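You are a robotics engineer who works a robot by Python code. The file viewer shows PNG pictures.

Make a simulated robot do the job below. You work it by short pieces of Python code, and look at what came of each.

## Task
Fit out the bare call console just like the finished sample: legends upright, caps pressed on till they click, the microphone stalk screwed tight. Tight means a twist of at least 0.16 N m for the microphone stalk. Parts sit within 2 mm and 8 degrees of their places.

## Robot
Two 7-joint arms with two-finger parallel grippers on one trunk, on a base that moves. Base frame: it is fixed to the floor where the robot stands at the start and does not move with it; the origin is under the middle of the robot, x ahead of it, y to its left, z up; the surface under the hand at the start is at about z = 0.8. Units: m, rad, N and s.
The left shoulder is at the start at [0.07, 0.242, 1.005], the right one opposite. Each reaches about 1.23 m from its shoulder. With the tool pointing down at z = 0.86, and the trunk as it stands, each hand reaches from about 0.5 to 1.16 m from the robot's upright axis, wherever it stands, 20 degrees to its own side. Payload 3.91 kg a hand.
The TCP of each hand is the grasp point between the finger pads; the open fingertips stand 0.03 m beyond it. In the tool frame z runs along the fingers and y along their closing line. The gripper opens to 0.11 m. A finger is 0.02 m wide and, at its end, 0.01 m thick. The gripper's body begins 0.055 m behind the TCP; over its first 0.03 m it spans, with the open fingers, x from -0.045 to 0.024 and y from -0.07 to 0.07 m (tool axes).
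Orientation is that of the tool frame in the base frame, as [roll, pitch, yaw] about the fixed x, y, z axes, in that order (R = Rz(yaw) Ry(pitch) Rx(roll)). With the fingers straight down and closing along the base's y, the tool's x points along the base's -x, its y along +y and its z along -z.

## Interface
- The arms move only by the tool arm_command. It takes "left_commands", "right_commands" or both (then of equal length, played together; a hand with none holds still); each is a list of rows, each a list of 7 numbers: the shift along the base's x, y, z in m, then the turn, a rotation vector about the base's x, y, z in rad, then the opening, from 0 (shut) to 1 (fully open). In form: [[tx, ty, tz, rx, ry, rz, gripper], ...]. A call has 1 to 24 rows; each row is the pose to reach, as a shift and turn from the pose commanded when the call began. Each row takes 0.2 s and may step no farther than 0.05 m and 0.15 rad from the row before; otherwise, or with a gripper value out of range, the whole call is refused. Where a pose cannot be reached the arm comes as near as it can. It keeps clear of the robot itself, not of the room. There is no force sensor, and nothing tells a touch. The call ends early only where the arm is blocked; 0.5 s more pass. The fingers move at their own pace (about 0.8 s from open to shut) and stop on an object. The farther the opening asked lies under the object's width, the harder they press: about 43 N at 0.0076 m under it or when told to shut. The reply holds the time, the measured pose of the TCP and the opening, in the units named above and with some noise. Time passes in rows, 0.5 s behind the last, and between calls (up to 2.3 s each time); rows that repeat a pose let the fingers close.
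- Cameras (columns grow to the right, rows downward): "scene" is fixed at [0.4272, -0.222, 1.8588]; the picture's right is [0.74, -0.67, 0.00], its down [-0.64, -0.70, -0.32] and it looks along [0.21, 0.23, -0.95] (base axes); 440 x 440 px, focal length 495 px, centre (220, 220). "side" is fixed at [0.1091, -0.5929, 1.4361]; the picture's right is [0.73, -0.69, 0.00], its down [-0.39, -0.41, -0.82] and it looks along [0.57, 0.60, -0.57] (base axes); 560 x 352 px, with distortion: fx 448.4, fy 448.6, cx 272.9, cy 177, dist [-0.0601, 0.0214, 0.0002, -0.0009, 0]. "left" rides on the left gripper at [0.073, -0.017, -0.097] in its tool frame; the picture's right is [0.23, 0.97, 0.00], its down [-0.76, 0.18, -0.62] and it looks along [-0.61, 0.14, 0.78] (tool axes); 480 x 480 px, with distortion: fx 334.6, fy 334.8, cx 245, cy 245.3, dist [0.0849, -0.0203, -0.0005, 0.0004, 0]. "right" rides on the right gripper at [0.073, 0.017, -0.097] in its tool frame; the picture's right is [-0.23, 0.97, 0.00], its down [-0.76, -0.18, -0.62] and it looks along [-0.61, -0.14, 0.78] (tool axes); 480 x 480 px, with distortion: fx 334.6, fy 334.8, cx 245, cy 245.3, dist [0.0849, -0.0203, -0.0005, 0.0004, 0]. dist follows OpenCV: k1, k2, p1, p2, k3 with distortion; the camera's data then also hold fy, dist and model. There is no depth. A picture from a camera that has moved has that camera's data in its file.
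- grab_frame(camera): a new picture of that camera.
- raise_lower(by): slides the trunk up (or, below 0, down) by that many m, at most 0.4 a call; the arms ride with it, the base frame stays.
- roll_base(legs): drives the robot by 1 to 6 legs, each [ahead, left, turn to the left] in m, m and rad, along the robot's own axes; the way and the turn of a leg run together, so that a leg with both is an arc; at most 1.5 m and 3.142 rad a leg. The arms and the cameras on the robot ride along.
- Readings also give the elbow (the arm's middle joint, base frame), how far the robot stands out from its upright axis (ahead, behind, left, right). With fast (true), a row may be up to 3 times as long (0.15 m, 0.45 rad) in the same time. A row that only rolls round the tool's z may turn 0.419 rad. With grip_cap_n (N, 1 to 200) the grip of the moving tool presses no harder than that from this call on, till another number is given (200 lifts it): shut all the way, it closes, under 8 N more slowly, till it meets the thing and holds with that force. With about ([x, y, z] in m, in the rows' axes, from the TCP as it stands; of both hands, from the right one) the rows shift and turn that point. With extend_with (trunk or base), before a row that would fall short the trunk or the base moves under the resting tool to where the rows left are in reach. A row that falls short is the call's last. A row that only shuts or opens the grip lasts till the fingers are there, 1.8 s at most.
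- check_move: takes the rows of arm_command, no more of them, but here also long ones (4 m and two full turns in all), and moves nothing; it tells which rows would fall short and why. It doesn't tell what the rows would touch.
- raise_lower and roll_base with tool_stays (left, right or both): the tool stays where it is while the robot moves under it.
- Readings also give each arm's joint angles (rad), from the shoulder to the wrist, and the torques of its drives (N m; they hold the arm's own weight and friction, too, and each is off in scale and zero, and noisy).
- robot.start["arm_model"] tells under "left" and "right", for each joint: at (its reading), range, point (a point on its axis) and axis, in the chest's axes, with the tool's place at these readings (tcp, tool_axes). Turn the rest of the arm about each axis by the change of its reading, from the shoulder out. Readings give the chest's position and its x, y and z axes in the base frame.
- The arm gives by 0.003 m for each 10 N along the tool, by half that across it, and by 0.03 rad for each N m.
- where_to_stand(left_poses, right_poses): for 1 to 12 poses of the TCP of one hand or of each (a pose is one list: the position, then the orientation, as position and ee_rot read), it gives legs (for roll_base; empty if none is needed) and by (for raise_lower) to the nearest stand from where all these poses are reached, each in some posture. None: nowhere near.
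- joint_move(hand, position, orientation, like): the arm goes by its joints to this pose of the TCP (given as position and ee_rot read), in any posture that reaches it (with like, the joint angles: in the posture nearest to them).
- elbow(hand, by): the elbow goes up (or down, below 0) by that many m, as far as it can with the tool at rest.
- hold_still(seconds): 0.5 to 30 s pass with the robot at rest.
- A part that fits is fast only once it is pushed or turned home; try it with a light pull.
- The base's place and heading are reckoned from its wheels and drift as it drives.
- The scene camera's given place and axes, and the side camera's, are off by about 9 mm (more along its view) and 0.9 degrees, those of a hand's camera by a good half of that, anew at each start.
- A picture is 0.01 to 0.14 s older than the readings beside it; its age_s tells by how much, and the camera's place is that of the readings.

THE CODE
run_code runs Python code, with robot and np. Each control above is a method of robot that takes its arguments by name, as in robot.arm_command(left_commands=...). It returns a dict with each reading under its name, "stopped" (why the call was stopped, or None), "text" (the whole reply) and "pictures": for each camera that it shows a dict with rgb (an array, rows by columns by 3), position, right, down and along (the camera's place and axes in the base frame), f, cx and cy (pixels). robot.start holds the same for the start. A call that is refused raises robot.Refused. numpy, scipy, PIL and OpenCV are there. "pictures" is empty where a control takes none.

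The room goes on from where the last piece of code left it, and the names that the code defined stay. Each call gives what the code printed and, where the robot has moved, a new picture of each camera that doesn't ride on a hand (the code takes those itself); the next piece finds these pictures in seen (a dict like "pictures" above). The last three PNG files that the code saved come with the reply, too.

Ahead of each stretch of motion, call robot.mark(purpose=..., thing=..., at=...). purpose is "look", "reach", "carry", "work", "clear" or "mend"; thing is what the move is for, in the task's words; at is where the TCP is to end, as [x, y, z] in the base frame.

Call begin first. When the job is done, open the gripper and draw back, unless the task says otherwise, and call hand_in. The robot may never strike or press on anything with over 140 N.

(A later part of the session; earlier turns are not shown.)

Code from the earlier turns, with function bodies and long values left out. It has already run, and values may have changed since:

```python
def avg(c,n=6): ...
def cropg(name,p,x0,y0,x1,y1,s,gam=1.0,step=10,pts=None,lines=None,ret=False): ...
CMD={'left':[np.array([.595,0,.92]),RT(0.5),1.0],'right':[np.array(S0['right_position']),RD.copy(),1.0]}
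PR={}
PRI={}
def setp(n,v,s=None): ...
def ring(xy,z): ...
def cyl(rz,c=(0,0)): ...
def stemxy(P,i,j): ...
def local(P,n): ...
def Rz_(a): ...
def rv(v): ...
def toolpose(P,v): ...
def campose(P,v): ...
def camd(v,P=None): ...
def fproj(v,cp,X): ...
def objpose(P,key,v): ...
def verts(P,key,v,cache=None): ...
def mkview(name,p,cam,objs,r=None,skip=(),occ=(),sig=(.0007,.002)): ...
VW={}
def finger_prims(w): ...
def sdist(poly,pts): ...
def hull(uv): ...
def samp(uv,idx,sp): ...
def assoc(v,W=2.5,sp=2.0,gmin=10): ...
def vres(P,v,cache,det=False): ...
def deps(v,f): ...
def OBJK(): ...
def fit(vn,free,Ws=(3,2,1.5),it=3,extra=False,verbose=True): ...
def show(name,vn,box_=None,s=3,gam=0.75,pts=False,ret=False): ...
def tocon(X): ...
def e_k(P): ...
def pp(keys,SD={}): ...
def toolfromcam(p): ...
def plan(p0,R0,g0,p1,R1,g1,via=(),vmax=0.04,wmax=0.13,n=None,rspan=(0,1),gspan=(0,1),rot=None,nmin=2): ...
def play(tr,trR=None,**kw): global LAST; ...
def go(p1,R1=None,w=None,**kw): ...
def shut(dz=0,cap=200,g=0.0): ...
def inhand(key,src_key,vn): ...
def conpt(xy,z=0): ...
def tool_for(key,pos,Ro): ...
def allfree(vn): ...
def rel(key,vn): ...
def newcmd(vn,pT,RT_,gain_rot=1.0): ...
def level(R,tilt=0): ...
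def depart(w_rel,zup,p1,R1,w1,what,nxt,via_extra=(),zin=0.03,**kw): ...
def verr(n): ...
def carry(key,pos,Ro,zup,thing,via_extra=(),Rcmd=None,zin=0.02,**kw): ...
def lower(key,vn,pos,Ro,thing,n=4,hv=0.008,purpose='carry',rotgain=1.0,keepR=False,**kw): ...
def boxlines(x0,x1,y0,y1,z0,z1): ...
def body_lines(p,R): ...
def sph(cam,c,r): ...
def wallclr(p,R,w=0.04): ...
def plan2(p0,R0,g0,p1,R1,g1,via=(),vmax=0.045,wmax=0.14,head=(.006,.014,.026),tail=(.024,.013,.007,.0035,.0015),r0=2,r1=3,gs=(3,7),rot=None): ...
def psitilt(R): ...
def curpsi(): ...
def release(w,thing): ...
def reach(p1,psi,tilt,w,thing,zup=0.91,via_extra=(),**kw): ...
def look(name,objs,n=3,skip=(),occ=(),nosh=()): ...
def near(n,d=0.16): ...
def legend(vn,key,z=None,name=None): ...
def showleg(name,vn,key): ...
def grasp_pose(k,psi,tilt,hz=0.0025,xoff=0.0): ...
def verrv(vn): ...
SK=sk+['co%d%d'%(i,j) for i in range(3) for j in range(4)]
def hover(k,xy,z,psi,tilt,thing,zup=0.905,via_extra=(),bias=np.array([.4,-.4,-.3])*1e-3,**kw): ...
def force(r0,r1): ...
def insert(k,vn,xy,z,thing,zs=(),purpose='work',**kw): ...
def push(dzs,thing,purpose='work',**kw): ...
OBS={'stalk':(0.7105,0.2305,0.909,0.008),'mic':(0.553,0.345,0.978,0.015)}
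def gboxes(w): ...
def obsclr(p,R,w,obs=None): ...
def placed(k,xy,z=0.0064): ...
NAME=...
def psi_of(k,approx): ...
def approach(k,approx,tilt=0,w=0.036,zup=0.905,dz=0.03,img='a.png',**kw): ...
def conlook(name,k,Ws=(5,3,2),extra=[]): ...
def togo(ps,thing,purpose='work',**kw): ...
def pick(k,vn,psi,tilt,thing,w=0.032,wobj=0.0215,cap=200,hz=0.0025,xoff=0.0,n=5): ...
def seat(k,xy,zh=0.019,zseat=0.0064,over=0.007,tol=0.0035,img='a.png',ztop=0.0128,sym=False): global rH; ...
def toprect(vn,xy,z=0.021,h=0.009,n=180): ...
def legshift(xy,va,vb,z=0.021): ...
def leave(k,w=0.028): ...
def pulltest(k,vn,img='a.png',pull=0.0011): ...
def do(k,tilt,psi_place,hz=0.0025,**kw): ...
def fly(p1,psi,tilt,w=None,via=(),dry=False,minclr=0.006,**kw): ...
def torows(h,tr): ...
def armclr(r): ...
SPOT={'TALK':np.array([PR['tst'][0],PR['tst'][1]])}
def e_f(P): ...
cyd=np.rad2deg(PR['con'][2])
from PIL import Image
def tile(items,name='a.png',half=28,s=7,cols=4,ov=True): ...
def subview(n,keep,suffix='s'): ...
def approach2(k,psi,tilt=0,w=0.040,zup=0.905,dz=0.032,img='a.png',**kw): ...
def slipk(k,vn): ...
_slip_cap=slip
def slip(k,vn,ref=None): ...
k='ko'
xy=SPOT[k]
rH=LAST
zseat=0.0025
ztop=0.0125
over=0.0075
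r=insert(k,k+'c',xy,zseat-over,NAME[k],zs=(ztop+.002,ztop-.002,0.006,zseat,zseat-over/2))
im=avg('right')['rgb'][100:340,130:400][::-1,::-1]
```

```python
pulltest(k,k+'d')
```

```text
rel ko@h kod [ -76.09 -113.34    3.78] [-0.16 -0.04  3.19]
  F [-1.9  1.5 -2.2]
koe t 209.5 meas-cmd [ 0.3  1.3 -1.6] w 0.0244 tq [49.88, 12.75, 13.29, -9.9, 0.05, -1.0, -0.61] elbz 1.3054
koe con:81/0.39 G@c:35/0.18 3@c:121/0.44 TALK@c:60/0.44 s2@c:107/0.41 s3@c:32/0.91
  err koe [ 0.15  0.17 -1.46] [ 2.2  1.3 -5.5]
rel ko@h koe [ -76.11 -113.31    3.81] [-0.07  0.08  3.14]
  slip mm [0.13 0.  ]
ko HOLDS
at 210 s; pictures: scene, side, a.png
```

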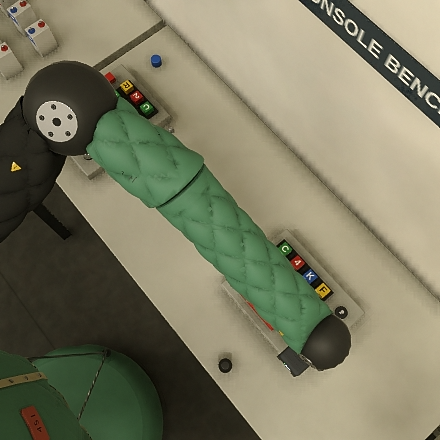

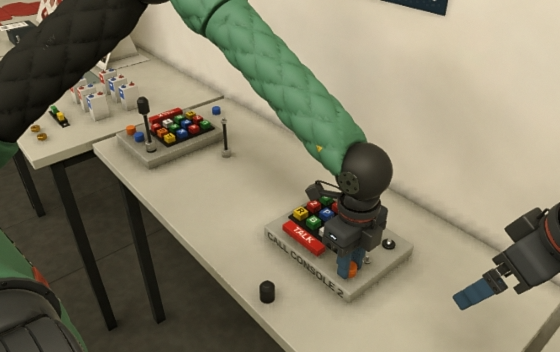

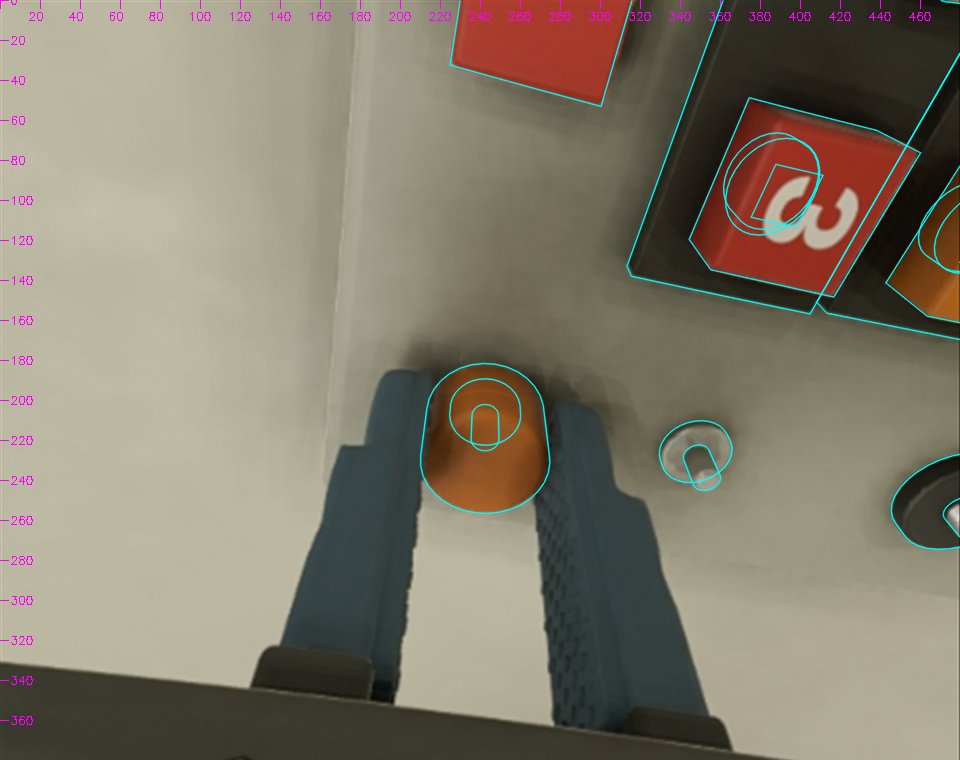

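```python
def leave2(k,w,z):
    release(w,NAME[k]); v=conlook(k+'z',k); placed(k,SPOT[k],z); slip(k,k+'z')
leave2('ko',0.035,0.0025)
pT,R=grasp_pose('kb',cyd+270,0); p0=CMD['left'][0]
via=[[0.80,0.22,0.915]]
tr=fly(pT+[0,0,.032],cyd+270,0,0.04,via=[[p0[0],p0[1],.91]]+via+[[pT[0],pT[1],.91]],dry=True)
print(wallclr(pT,R))
print(robot.check_move(left_commands=[list(tr[-1][0]-p0)+[0,0,0,0.36]])['text'][:600])
```

```text
koz t 210.5 meas-cmd [0.1 0.1 0.7] w 0.0344 tq [48.88, 10.96, 12.32, -7.58, 0.26, -0.6, -0.69] elbz 1.3088
koz con:77/0.24 G@c:30/0.17 3@c:112/0.44 TALK@c:60/0.48 s2@c:105/0.43 s3@c:33/0.95
  err koz [ 0.06  0.32 -0.28] [-2.8 -5.  -5.1]
  slip mm [ 1.18 -0.26]
  rows 25 wall 0.0296 obst 0.0351
0.029627658209500418
every row is in reach
at 211 s; pictures: scene, side
```

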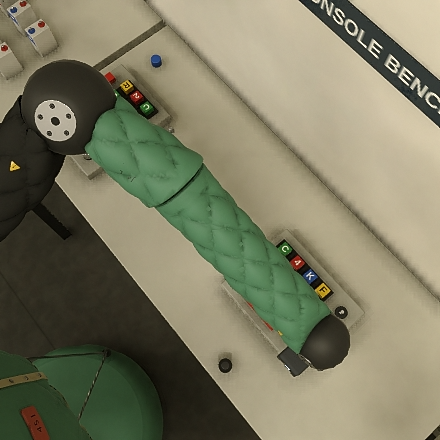

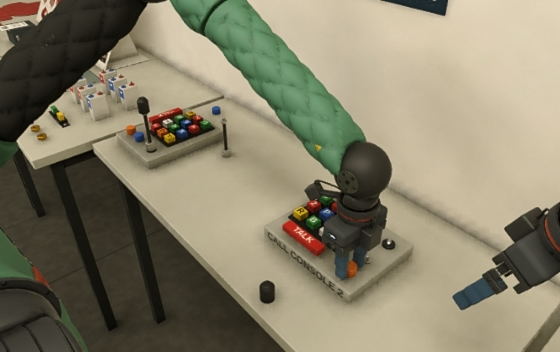

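```python
def zfit(k,vn):
    v=dict(VW[vn]); v['name']='tmp'; v['objs']=[k+'@c']; v['occ']=[]; VW['tmp']=v; setp('v:tmp',PR['v:'+vn])
    old=PR[k+'@c'].copy(); pri=PRI[k+'@c']; setp(k+'@c',old,[1e-6,1e-6,.003,1e-5,1e-5,1e-5]); fit(['tmp'],[k+'@c'],Ws=(3,2))
    z=PR[k+'@c'][2]; PR[k+'@c']=old; PRI[k+'@c']=pri; del VW['tmp']; print('  seat z',k,vn,round(z*1e3,2)); return z
zfit('ko','koe'); zfit('ko','koz')
approach2('kb',cyd+270,zup=0.91,via_extra=via,vmax=0.048)
```

```text
tmp ko@c:26/0.17
  seat z ko koe 2.85
tmp ko@c:68/0.18
  seat z ko koz 2.75
  grasp clr 0.0296 0.1894
  rows 24 wall 0.0296 obst 0.0351
kba t 215.7 meas-cmd [-0.8  1.1  1.7] w 0.0396 tq [49.85, -15.82, 17.34, -3.73, 0.36, -0.72, -0.67] elbz 1.1366
kba kb:88/0.11
  err kba [-0.83  1.1   1.93] [ 0.5 -1.7 -3.4]
  moved [-0.2 -0.1] arm 0.168
at 216 s; pictures: scene, side, a.png
```

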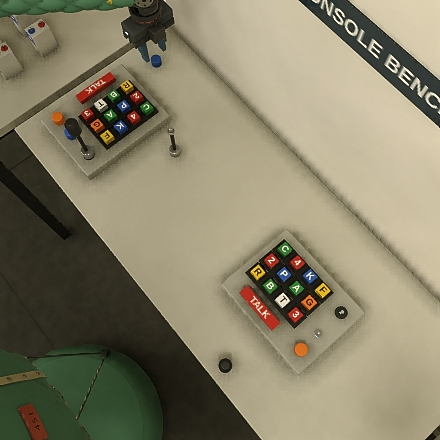

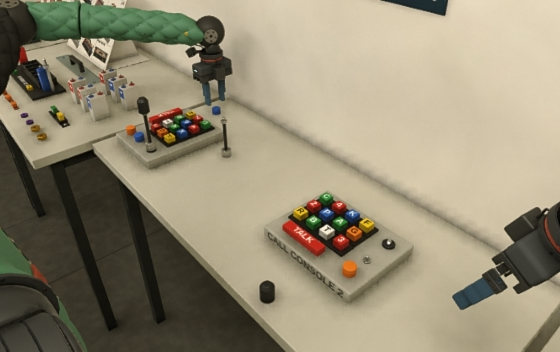

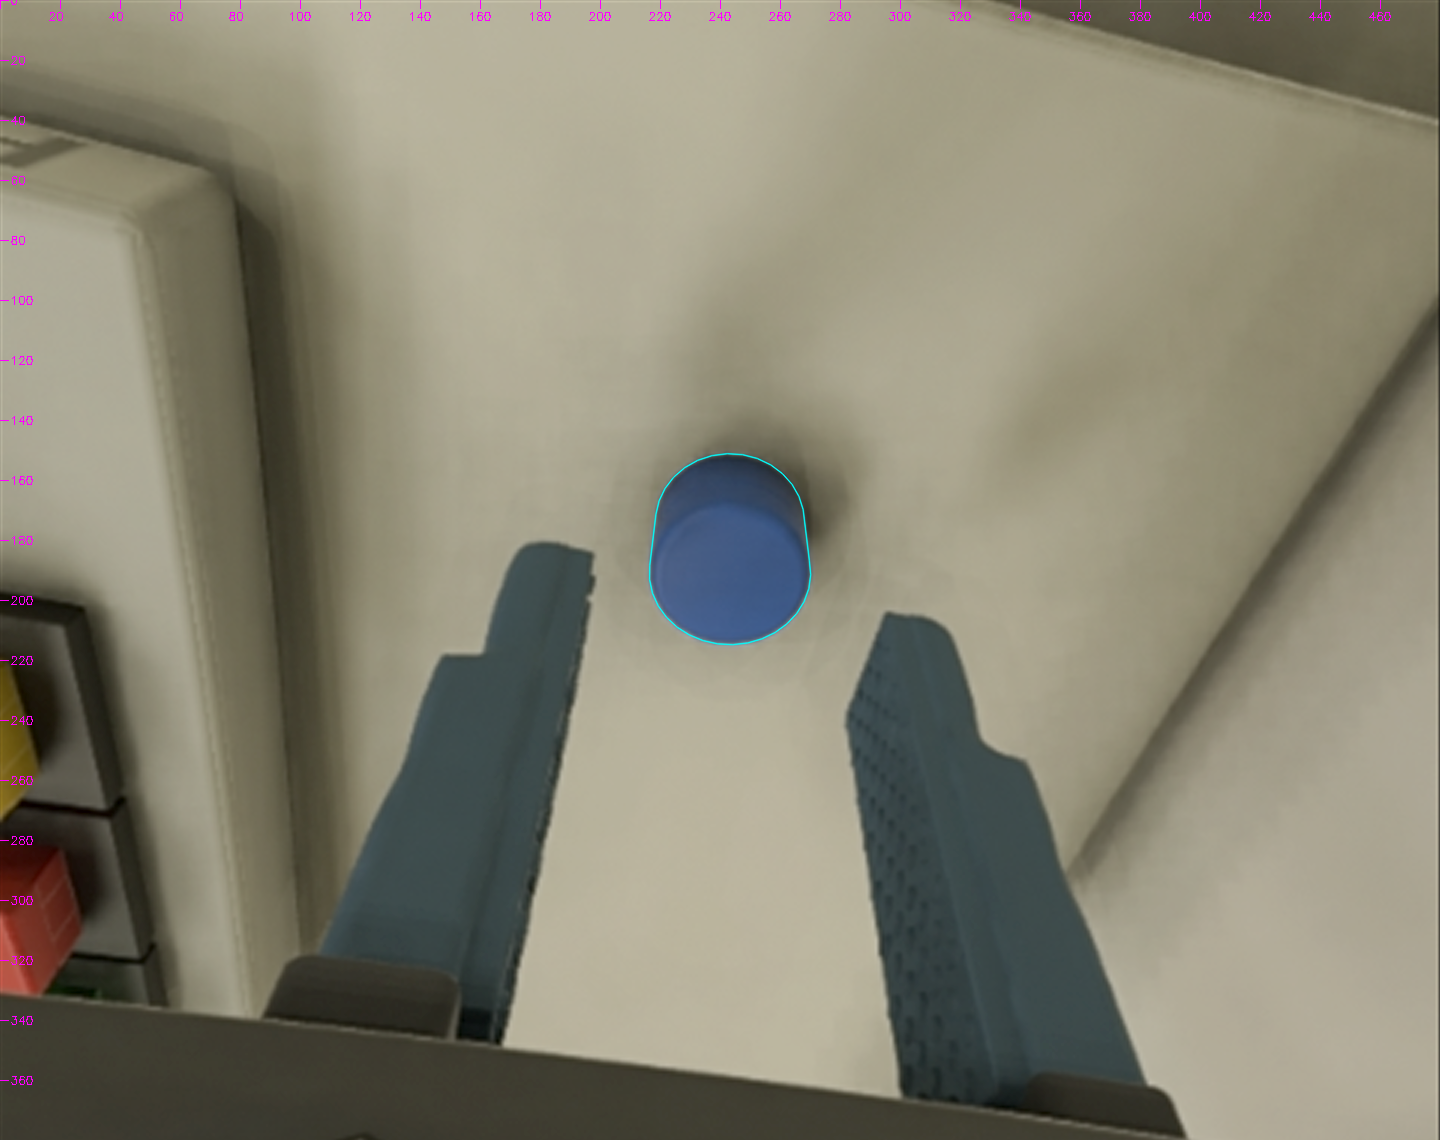

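```python
SC1=avg('scene',4); SD1=avg('side',4); RG1=avg('right',4)
k='kb'; pick(k,'kba',cyd+270,0,NAME[k],w=0.036,wobj=0.0258); print(armclr(LAST))
xy=SPOT[k]; hover(k,xy,0.019,cyd+270,0,NAME[k],zup=0.912,via_extra=[[0.80,0.22,0.918]],vmax=0.048)
rH=LAST; v=conlook(k+'c',k); e,a=rel(k+'@h',k+'c'); slip(k,k+'c'); show('a.png',k+'c',s=2)
```

```text
kbb t 217.7 meas-cmd [ 1.8  0.9 -0.7] w 0.0246 tq [49.91, -13.78, 18.12, -3.3, 0.41, -0.6, -0.67] elbz 1.1218
kba kb:88/0.10
kbb kb@g:43/0.13
  err kbb [ 1.76  0.96 -0.65] [ 3.9  3.3 -3. ]
kb@h [-0.96  0.15 33.77] [[0.061, 0.998, 0.004], [0.998, -0.061, -0.003], [-0.003, 0.004, -1.0]]
0.157
  rows 24 wall 0.0294 obst 0.0426
kbc t 222.7 meas-cmd [1.2 0.2 0.2] w 0.0246 tq [53.27, 5.91, 15.59, -6.71, 0.36, -0.67, -0.64] elbz 1.2211
kbc con:102/0.19 G@c:132/0.18 3@c:131/0.73 F@c:94/0.19 ko@c:81/0.27 s1@c:37/0.58 s2@c:86/0.38 s3@c:41/0.82
  err kbc [ 1.2  -0.87  0.39] [-1.2 -0.4 -5.5]
rel kb@h kbc [ -25.17 -114.46   19.69] [-0.29 -0.21  3.2 ]
  slip mm [-0.03  0.14]
at 223 s; pictures: scene, side, a.png
```

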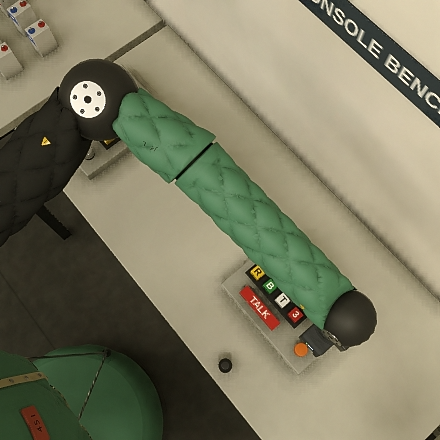

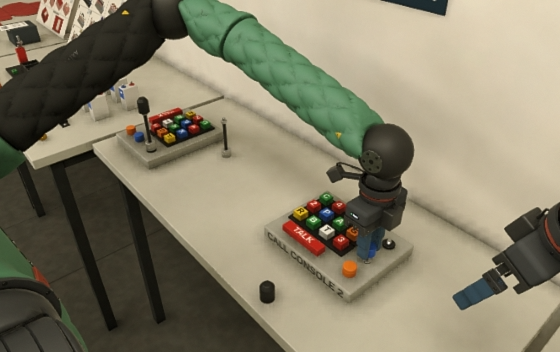

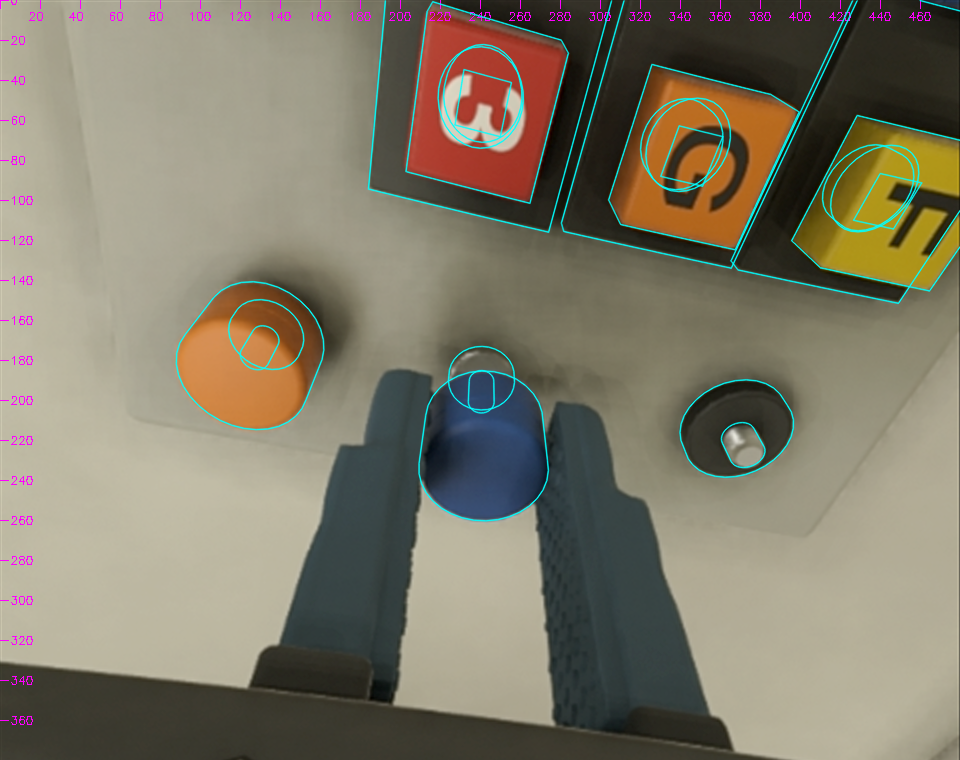

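```python
r=insert(k,k+'c',xy,zseat-over,NAME[k],zs=(ztop+.003,ztop-.001,0.006,zseat,zseat-over/2)); F=force(rH,r)
v=conlook(k+'d',k,Ws=(7,4,2)); e,a=rel(k+'@h',k+'d'); s=slip(k,k+'d'); show('a.png',k+'d',s=2)
assert 0.001<e[2]<0.0045 and s<1.5
pulltest(k,k+'d')
```

```text
F [ 2.  -5.5 18.4]
kbd t 224.1 meas-cmd [ 1.7 -0.2  8.4] w 0.0246 tq [42.35, 4.09, 5.6, -0.82, 0.61, 0.55, -0.6] elbz 1.21
kbd con:79/0.14 G@c:148/0.17 3@c:156/0.57 F@c:72/0.18 ko@c:91/0.24 s1@c:42/0.49 s3@c:45/0.94
  err kbd [ 0.95 -0.99  7.88] [-5.2 -8.1 -5.7]
rel kb@h kbd [ -25.97 -114.25    2.5 ] [-0.52 -0.65  3.19]
  slip mm [-0.02  0.19]
rel kb@h kbd [ -25.97 -114.25    2.5 ] [-0.52 -0.65  3.19]
  F [-0.5 -3.5 -1. ]
kbe t 224.9 meas-cmd [ 0.4 -0.2 -0.5] w 0.0246 tq [53.6, 8.35, 15.01, -6.18, -0.02, 0.07, -0.65] elbz 1.21
kbe con:80/0.14 G@c:149/0.14 3@c:155/0.59 F@c:72/0.13 ko@c:92/0.18 s1@c:42/0.47 s3@c:45/0.90
  err kbe [ 0.25 -0.68 -0.91] [-3.5 -5.6 -5.1]
rel kb@h kbe [ -25.97 -114.24    2.5 ] [-0.43 -0.51  3.22]
  slip mm [-0.03  0.18]
kb HOLDS
at 225 s; pictures: scene, side, a.png
```

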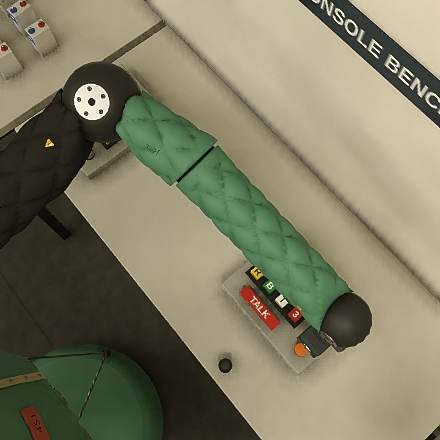

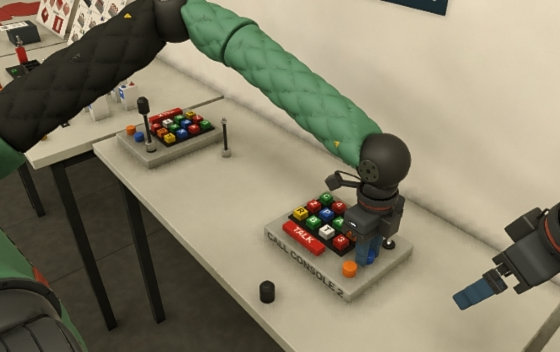

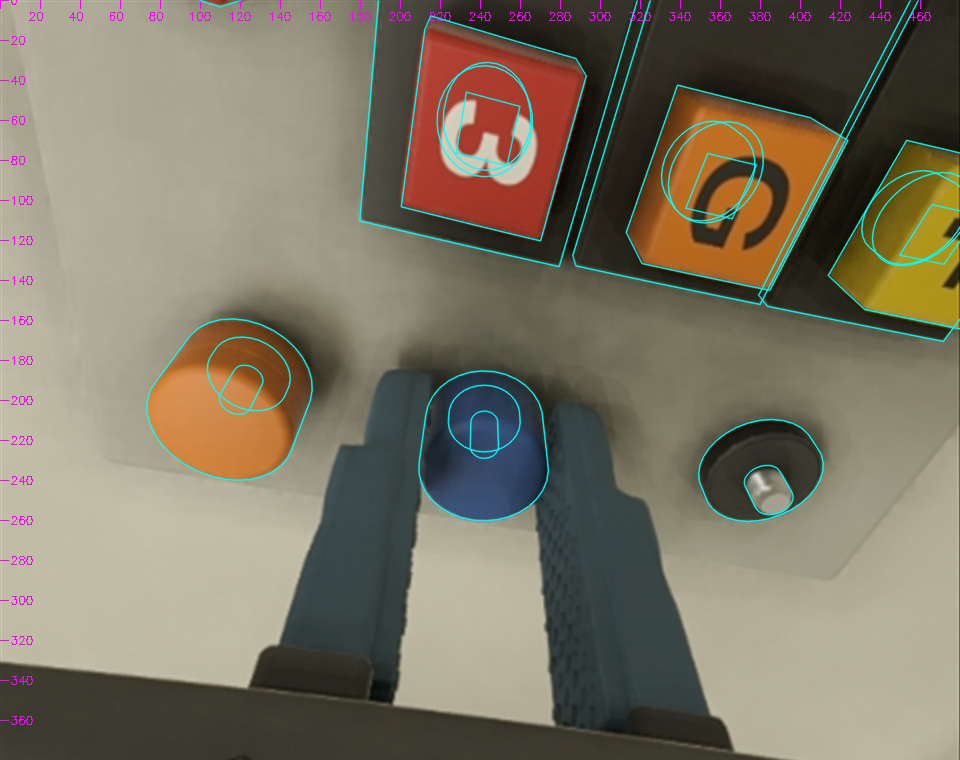

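```python
leave2('kb',0.035,0.0025); zfit('kb','kbz'); zfit('ko','kbz')
print(PR.get('stalk'))
for n,v in VW.items():
    cp=campose(PR,v); o=[]
    for z in(0.80,0.85,0.905):
        X=np.array([0.7105,0.2305,z]); Xc=(X-cp[0])@cp[1]; q=fproj(v,cp,X[None])[0]
        if Xc[2]>0.02 and np.abs(Xc[:2]/Xc[2]).max()<0.8 and 5<q[0]<475 and 5<q[1]<(315+q[0]*0.131 if v['cam']=='left' else 440): o.append('%.2f(%d,%d,%d)'%(z,q[0],q[1],Xc[2]*1e3))
    if o: print(n,o)
```

```text
kbz t 226.0 meas-cmd [-0.   1.1  0.1] w 0.0349 tq [53.68, 5.53, 16.12, -5.6, 0.29, -0.62, -0.79] elbz 1.214
kbz con:80/0.15 G@c:147/0.14 3@c:151/0.64 F@c:77/0.21 TALK@c:4/0.36 ko@c:76/0.25 s1@c:41/0.46 s3@c:46/0.87
  err kbz [ 0.35 -0.12  0.05] [-3.  -4.5 -5. ]
  slip mm [ 0.23 -0.03]
tmp kb@c:62/0.19
  seat z kb kbz 2.75
tmp ko@c:75/0.21
  seat z ko kbz 2.6
[0.71103205 0.23005368]
sc0 ['0.80(174,151,1162)', '0.85(172,141,1115)', '0.91(170,129,1063)']
sc1 ['0.80(174,151,1162)', '0.85(172,141,1115)', '0.91(170,129,1063)']
sd0 ['0.80(226,154,1204)', '0.85(225,137,1175)', '0.91(223,119,1143)']
l0 ['0.80(335,35,338)', '0.85(347,44,300)', '0.91(364,56,257)']
s1a ['0.80(457,308,318)']
sd2 ['0.80(226,154,1204)', '0.85(225,137,1175)', '0.91(223,119,1143)']
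Ka ['0.80(84,207,180)', '0.85(39,272,141)']
Kb ['0.80(58,244,158)']
Fa ['0.80(395,193,175)', '0.85(439,256,136)']
Fb ['0.80(416,231,153)']
Pa ['0.80(130,307,229)']
at 226 s; pictures: scene, side
```

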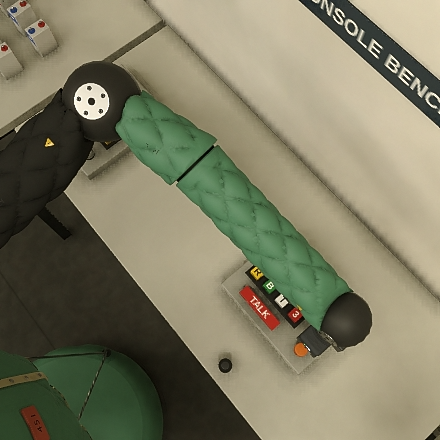

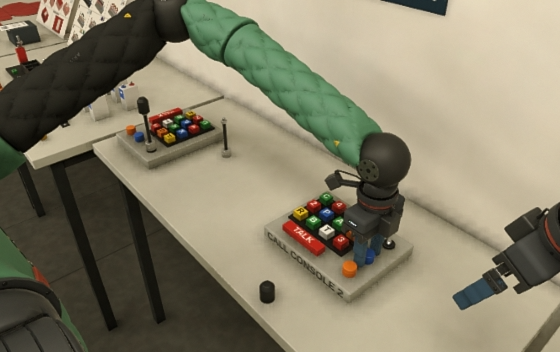

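```python
def objview(n,objs,suffix='t',occ=()):
    v=dict(VW[n]); v['name']=n+'_'+suffix; v['objs']=list(objs); v['occ']=list(occ); v['skip']=set(); v['as']={}; VW[v['name']]=v
    if v['cam']=='left': setp('v:'+v['name'],PR['v:'+n],[.0005]*3+[.002]*3)
    return v['name']
sv=[objview(n,['stalk']) for n in['l0','Ka','Kb','Fa','Fb','sc0','sd0']]
def hcat(ims,name):
    ims=[np.array(i) for i in ims]; H=max(i.shape[0] for i in ims)
    Image.fromarray(np.hstack([np.pad(i,((0,H-i.shape[0]),(0,0),(0,0))) for i in ims])).save(name)
def stshow():
    hcat([show(None,'l0_t',(310,10,390,80),s=10,ret=True),show(None,'sd0_t',(205,105,245,170),s=10,ret=True),show(None,'sc0_t',(155,115,195,170),s=10,ret=True)],'a.png')
    hcat([show(None,'Ka_t',(0,170,130,340),s=5,ret=True),show(None,'Fa_t',(350,150,480,340),s=5,ret=True)],'b.png')
stshow()
hcat([cropg(None,VW['l0'],310,10,390,80,10,.75,20,ret=True),cropg(None,VW['Ka'],0,170,130,340,4,.75,20,ret=True),cropg(None,VW['Fa'],350,150,480,340,4,.75,20,ret=True)],'c.png')
```

```text
at 226 s; pictures: a.png, b.png, c.png
```

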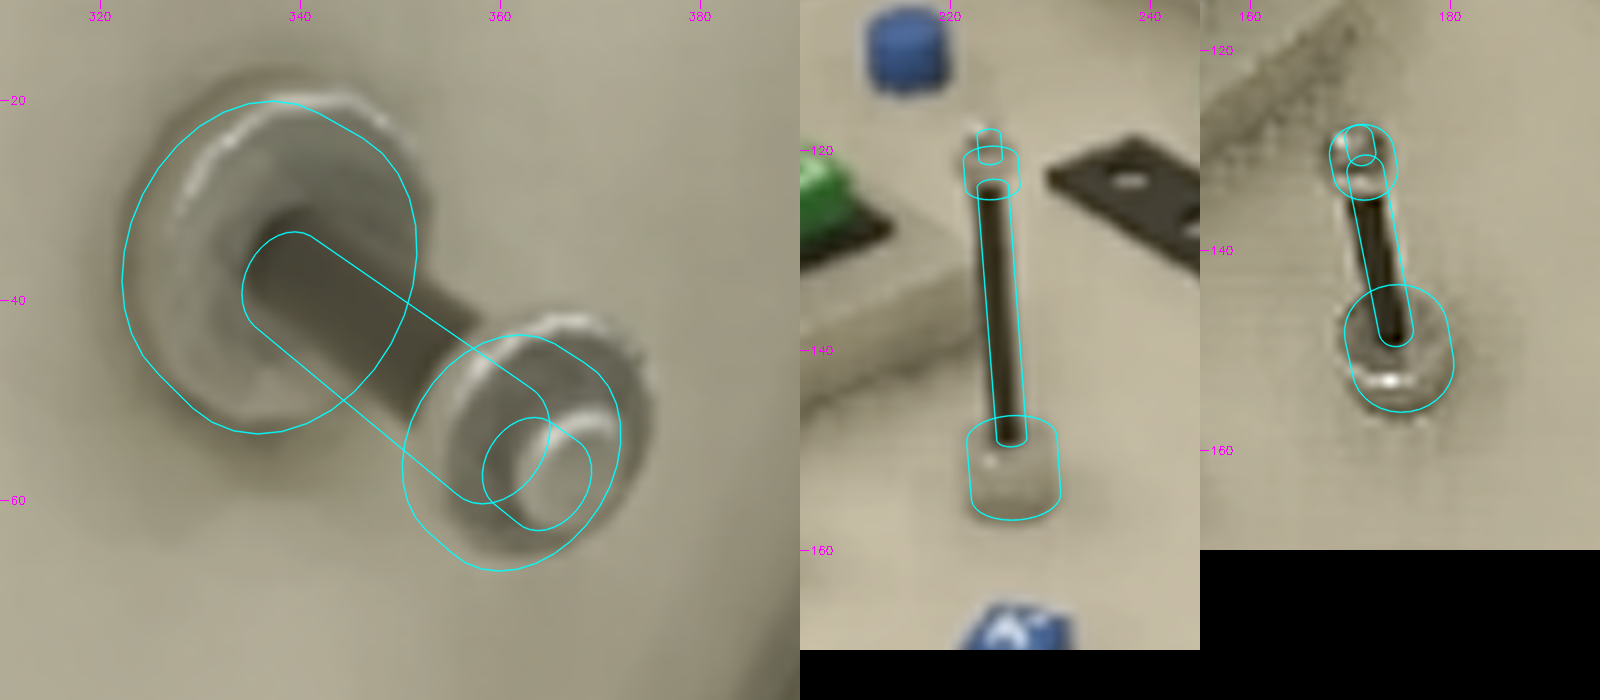

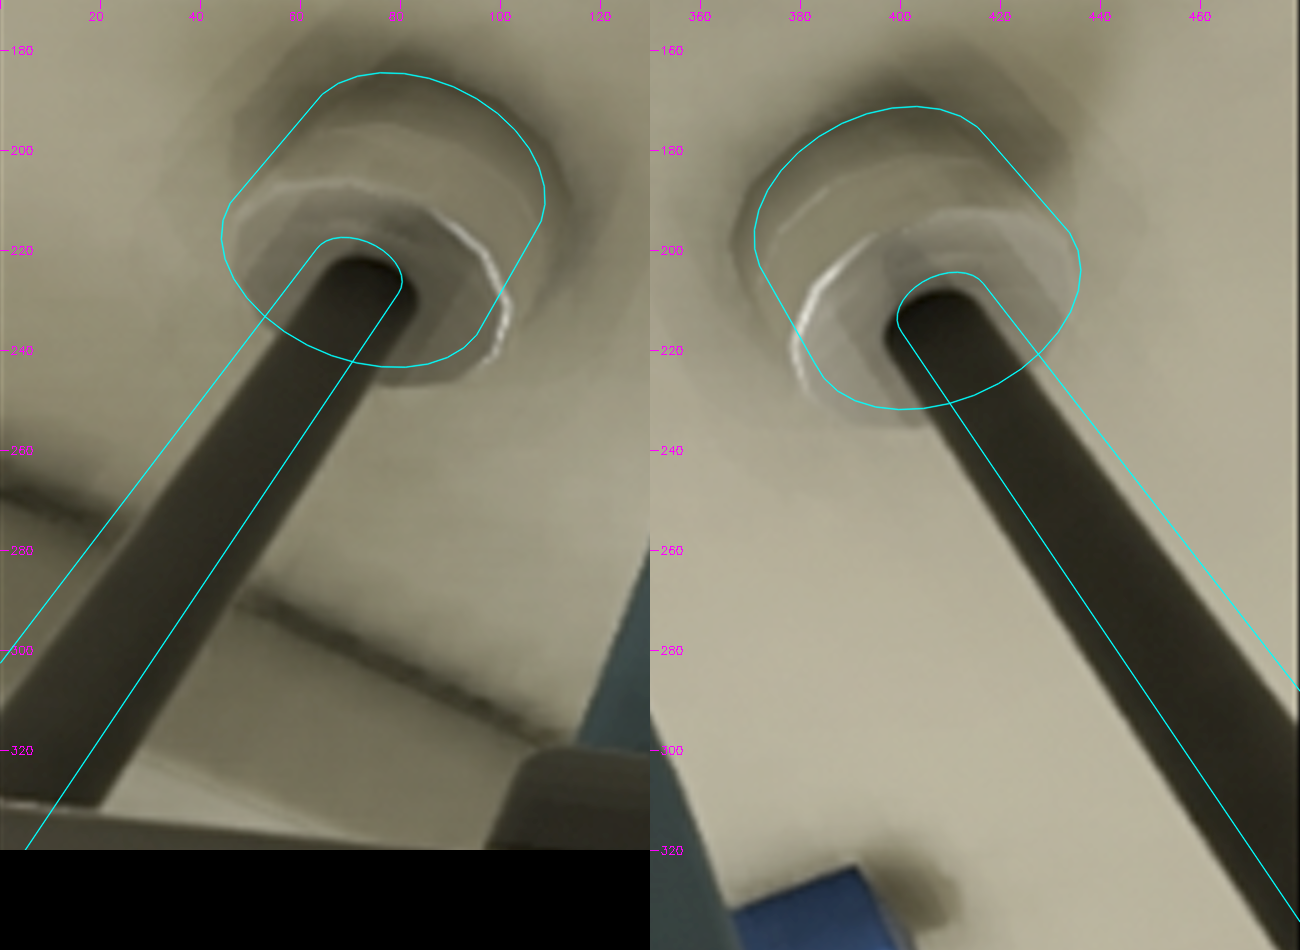

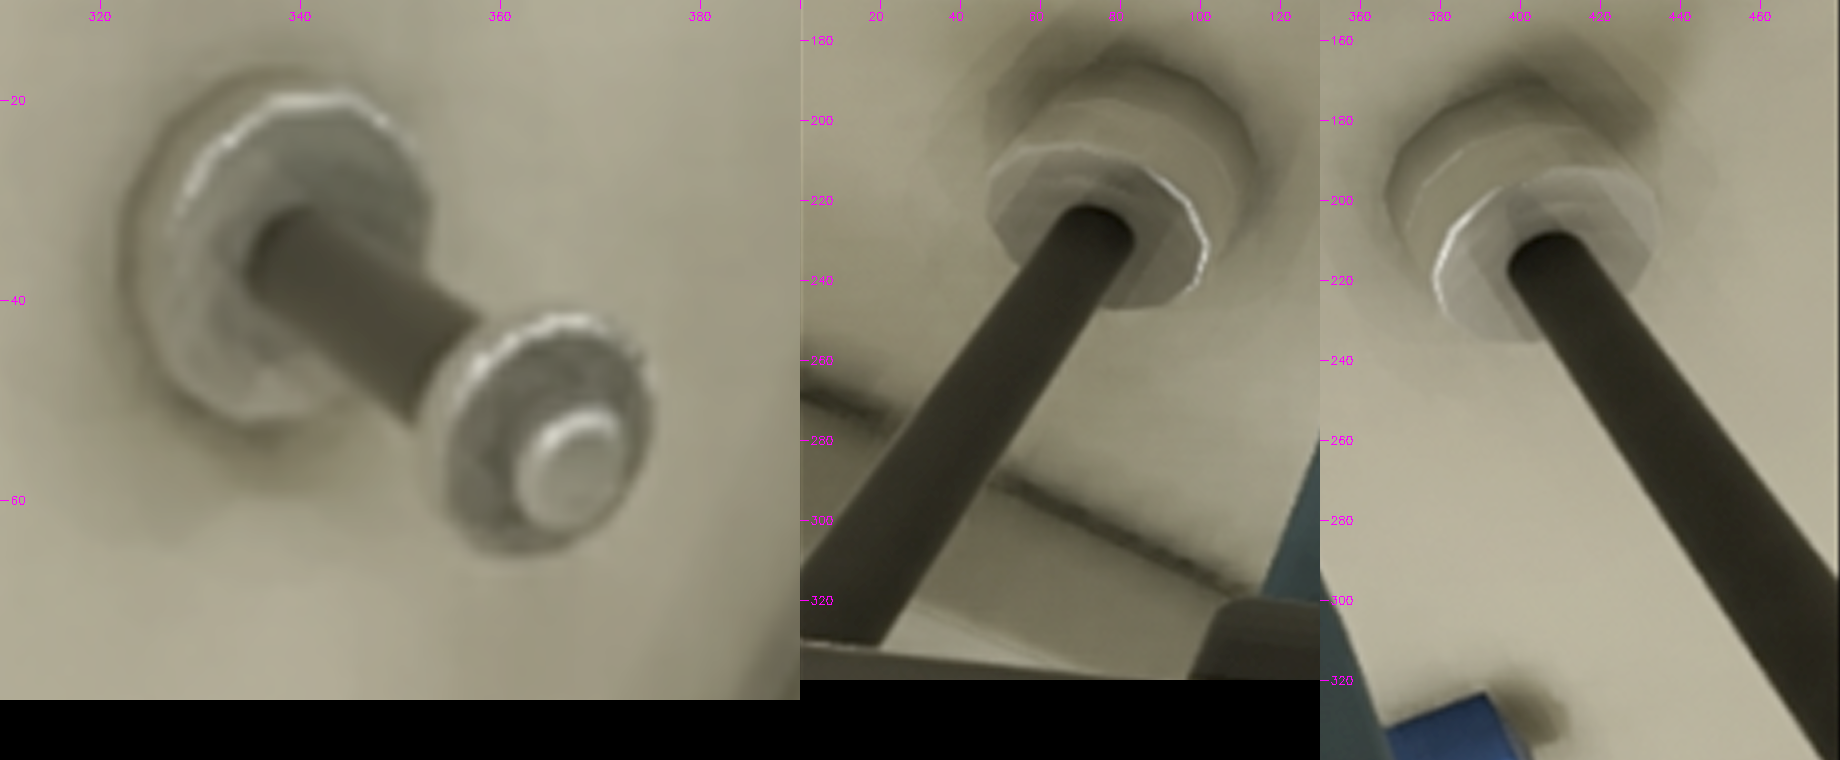

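```python
setp('stalk',[0.7102,0.2320],[.003,.003]); setp('stalkd',[.0126,.018,.0039,.007,.096,.103,.003,.111],[.001,.002,.001,.001,.003,.003,.001,.003])
SD=fit(sv,['stalk','stalkd']+['v:'+n for n in sv],Ws=(4,3,2,1.5))
for k_ in('stalk','stalkd'): print(k_,(PR[k_]*1e3).round(2),(SD[k_]*1e3).round(2))
stshow()
```

```text
l0_t stalk:101/0.79
Ka_t stalk:156/0.23
Kb_t stalk:111/0.15
Fa_t stalk:165/0.08
Fb_t stalk:127/0.10
sc0_t stalk:42/0.31
sd0_t stalk:49/0.35
stalk [708.92 229.43] [0.18 0.24]
stalkd [ 11.97  20.93   4.37   6.77  99.3  106.5    3.47 113.38] [0.08 0.2  0.02 0.21 0.97 1.25 0.24 1.31]
at 226 s; pictures: a.png, b.png
```

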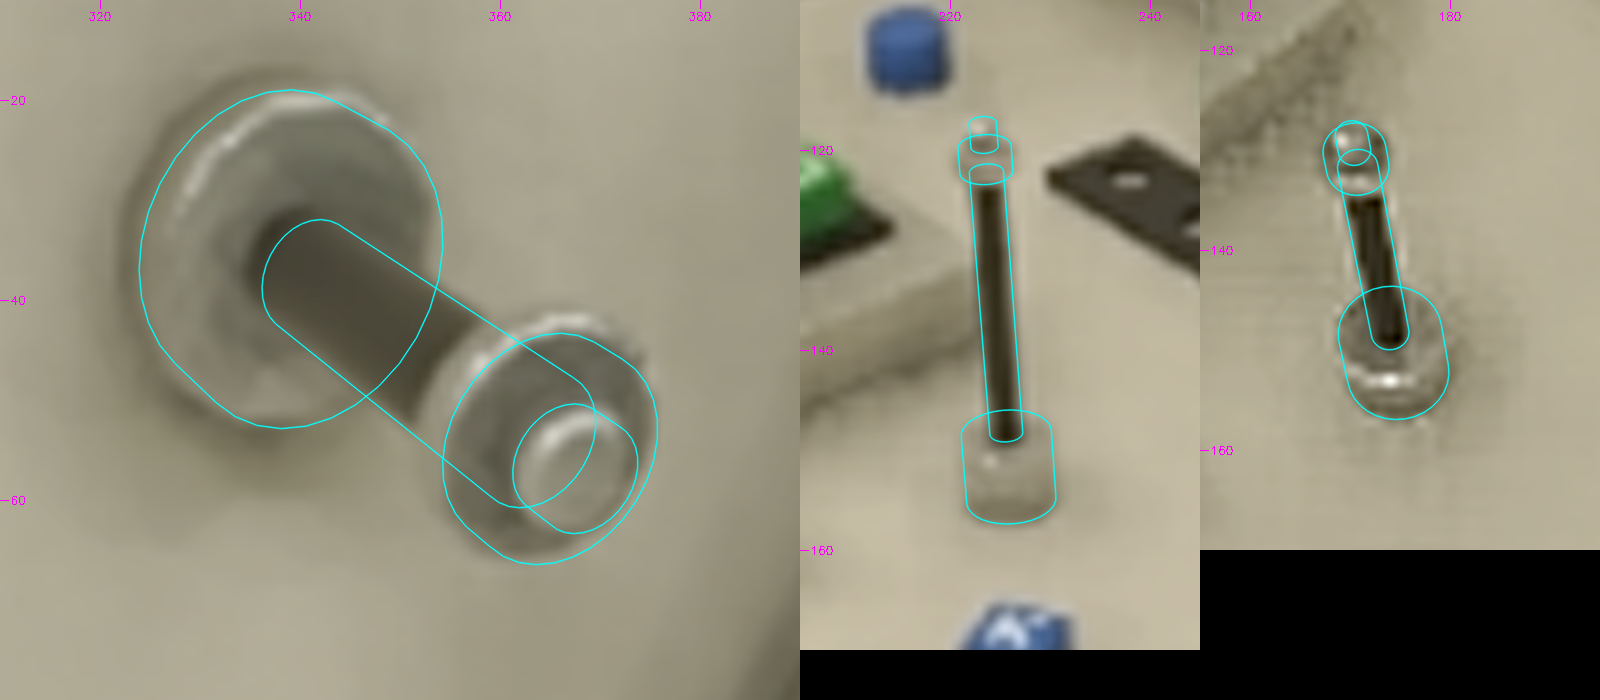

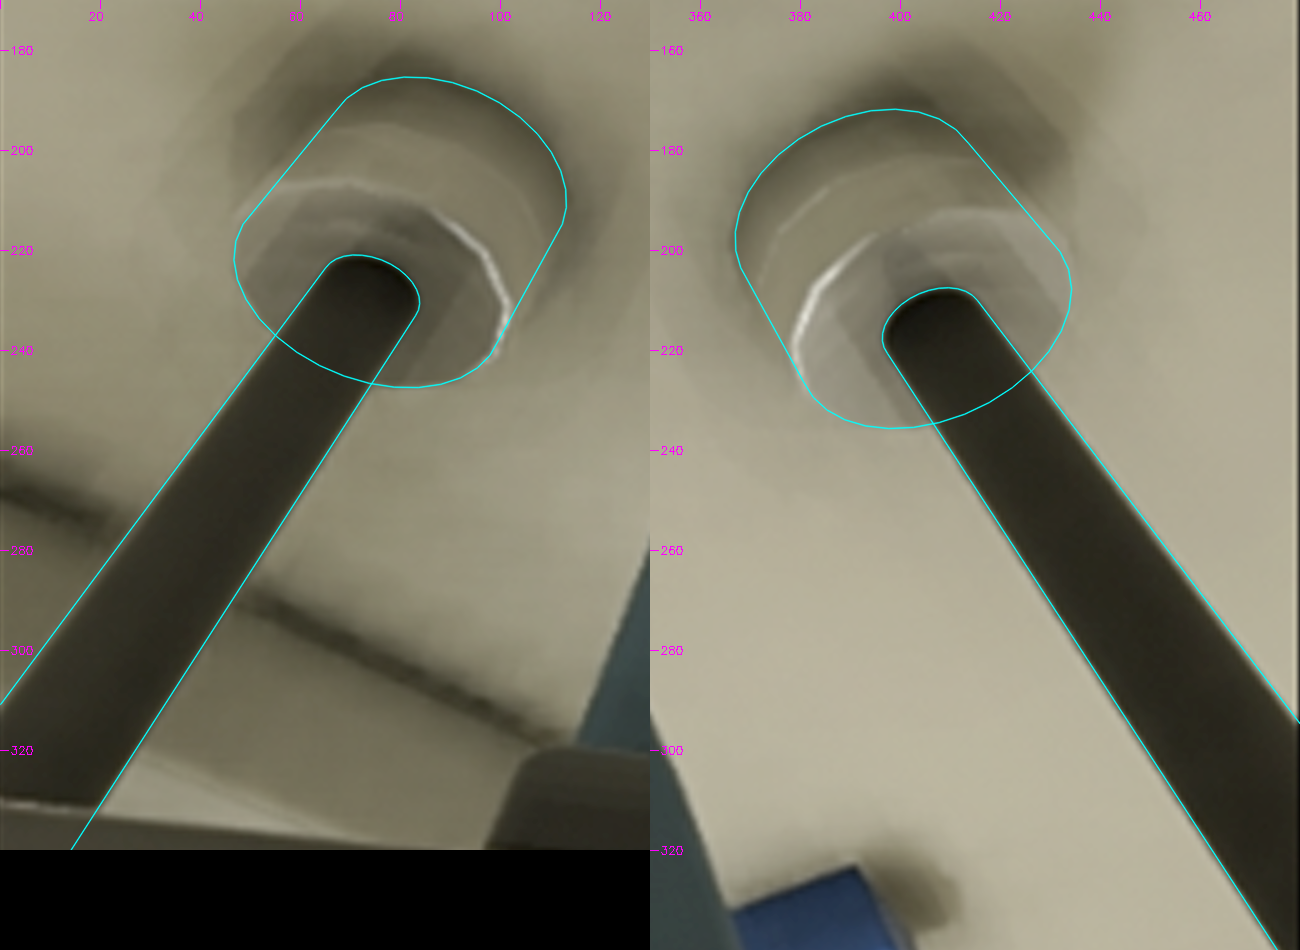

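```python
print(LAST['left_joint angles'],[j['range'] for j in robot.start['arm_model']['left']['joints']] if 'joints' in robot.start['arm_model']['left'] else robot.start['arm_model']['left'].keys())
g=robot.grab_frame(camera='left'); print(g.keys())
OBS.pop('stalk'); k='stalk'; psiS=cyd+270
pG=np.array([PR[k][0],PR[k][1],PR['zt'][0]+0.1005]); p0=CMD['left'][0]
robot.mark(purpose='reach',thing=NAME[k],at=(pG+[0,0,.032]).tolist())
fly(pG+[0,0,.032],psiS,0,0.04,via=[[p0[0],p0[1],0.915],[pG[0],pG[1]-0.01,0.965]],vmax=0.047)
v=look('stalka',['stalk']); show('a.png','stalka',(160,60,340,300),s=5); print(armclr(LAST),LAST['left_joint angles'])
```

```text
[1.991, -0.021, -1.904, 1.632, -1.154, 1.227, 3.018] dict_keys(['at', 'range', 'point', 'axis', 'slides', 'tcp', 'tool_axes'])
dict_keys(['stopped', 'text', 'taken', 'pictures'])
  rows 19 wall 0.1499 obst 0.116
stalka t 230.1 meas-cmd [-0.1 -1.2 -0.3] w 0.0399 tq [45.49, -12.88, 16.94, -4.56, 0.22, -0.67, -0.76] elbz 1.1925
0.11 [2.133, 0.848, -2.046, 1.958, -1.248, 1.403, 2.505]
at 230 s; pictures: scene, side, a.png
```

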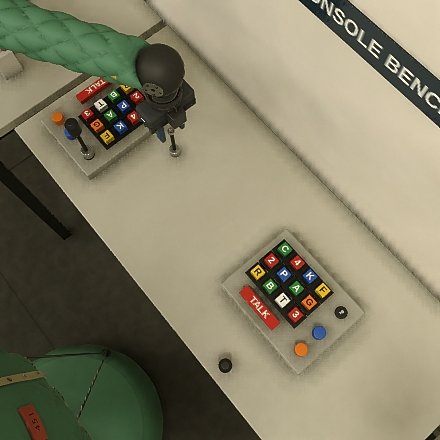

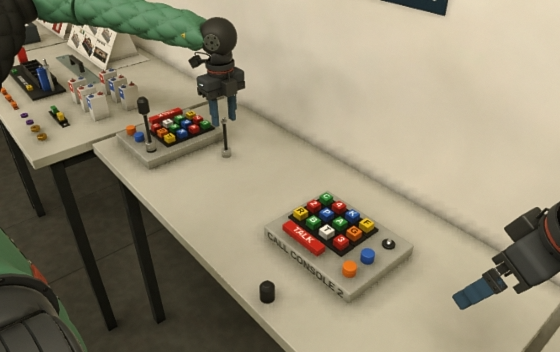

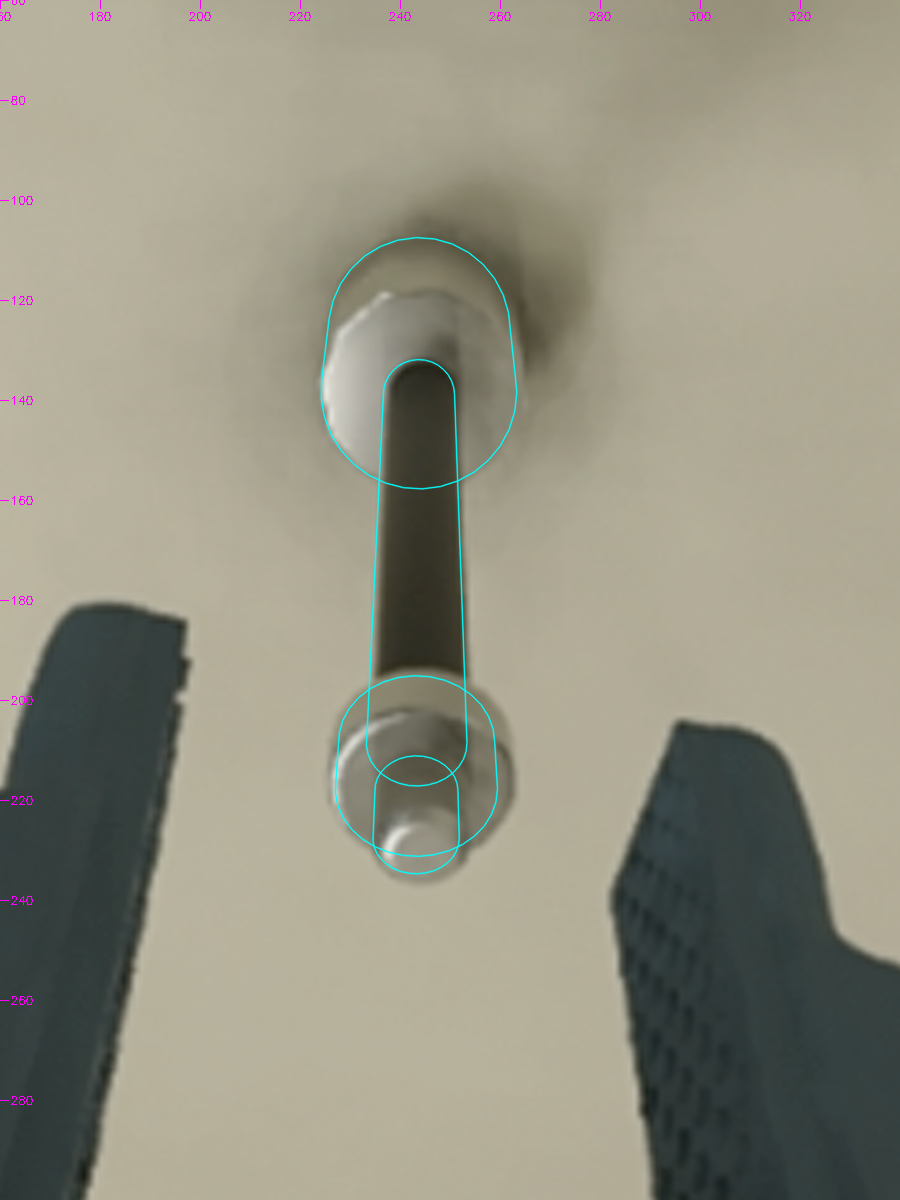

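```python
print(g['text']); print(robot.start['arm_model']['left']['range'])
setp('stalk',PR['stalk'],[.003,.003]); setp('stalkd',[.012,.021,.0043,.0077,.0992,.106,.004,.1145],[.001,.002,.001,.001,.003,.003,.001,.003])
sv2=['Ka_t','Kb_t','Fa_t','Fb_t','stalka']
SD=fit(sv2,['stalk','stalkd']+['v:'+n for n in sv2],Ws=(2,1.5,1.5))
fit(['l0_t'],['v:l0_t'],Ws=(5,4,3,2)); 
for k_ in('stalk','stalkd'): print(k_,(PR[k_]*1e3).round(2),(SD[k_]*1e3).round(2))
verr('stalka')
hcat([show(None,'stalka',(200,90,290,250),s=6,ret=True,pts=True),show(None,'l0_t',(310,10,390,80),s=10,ret=True)],'a.png')
```

```text
taken
[[-1.15192, 2.96706], [-0.40143, 2.56563], [-2.56563, 2.56563], [0.03491, 2.51327], [-2.86234, 2.86234], [-2.00713, 2.00713], [-3.00197, 3.00197]]
Ka_t stalk:159/0.19
Kb_t stalk:111/0.15
Fa_t stalk:164/0.09
Fb_t stalk:128/0.10
stalka stalk:184/0.21
l0_t stalk:108/1.33
stalk [709.04 229.35] [0.25 0.3 ]
stalkd [ 12.13  20.84   4.37   7.74  99.76 106.03   3.89 114.24] [0.07 0.19 0.02 0.07 0.41 0.43 0.1  0.45]
  err stalka [-0.45 -1.54 -0.81] [ 0.2  1.8 -3.7]
at 230 s; pictures: a.png
```

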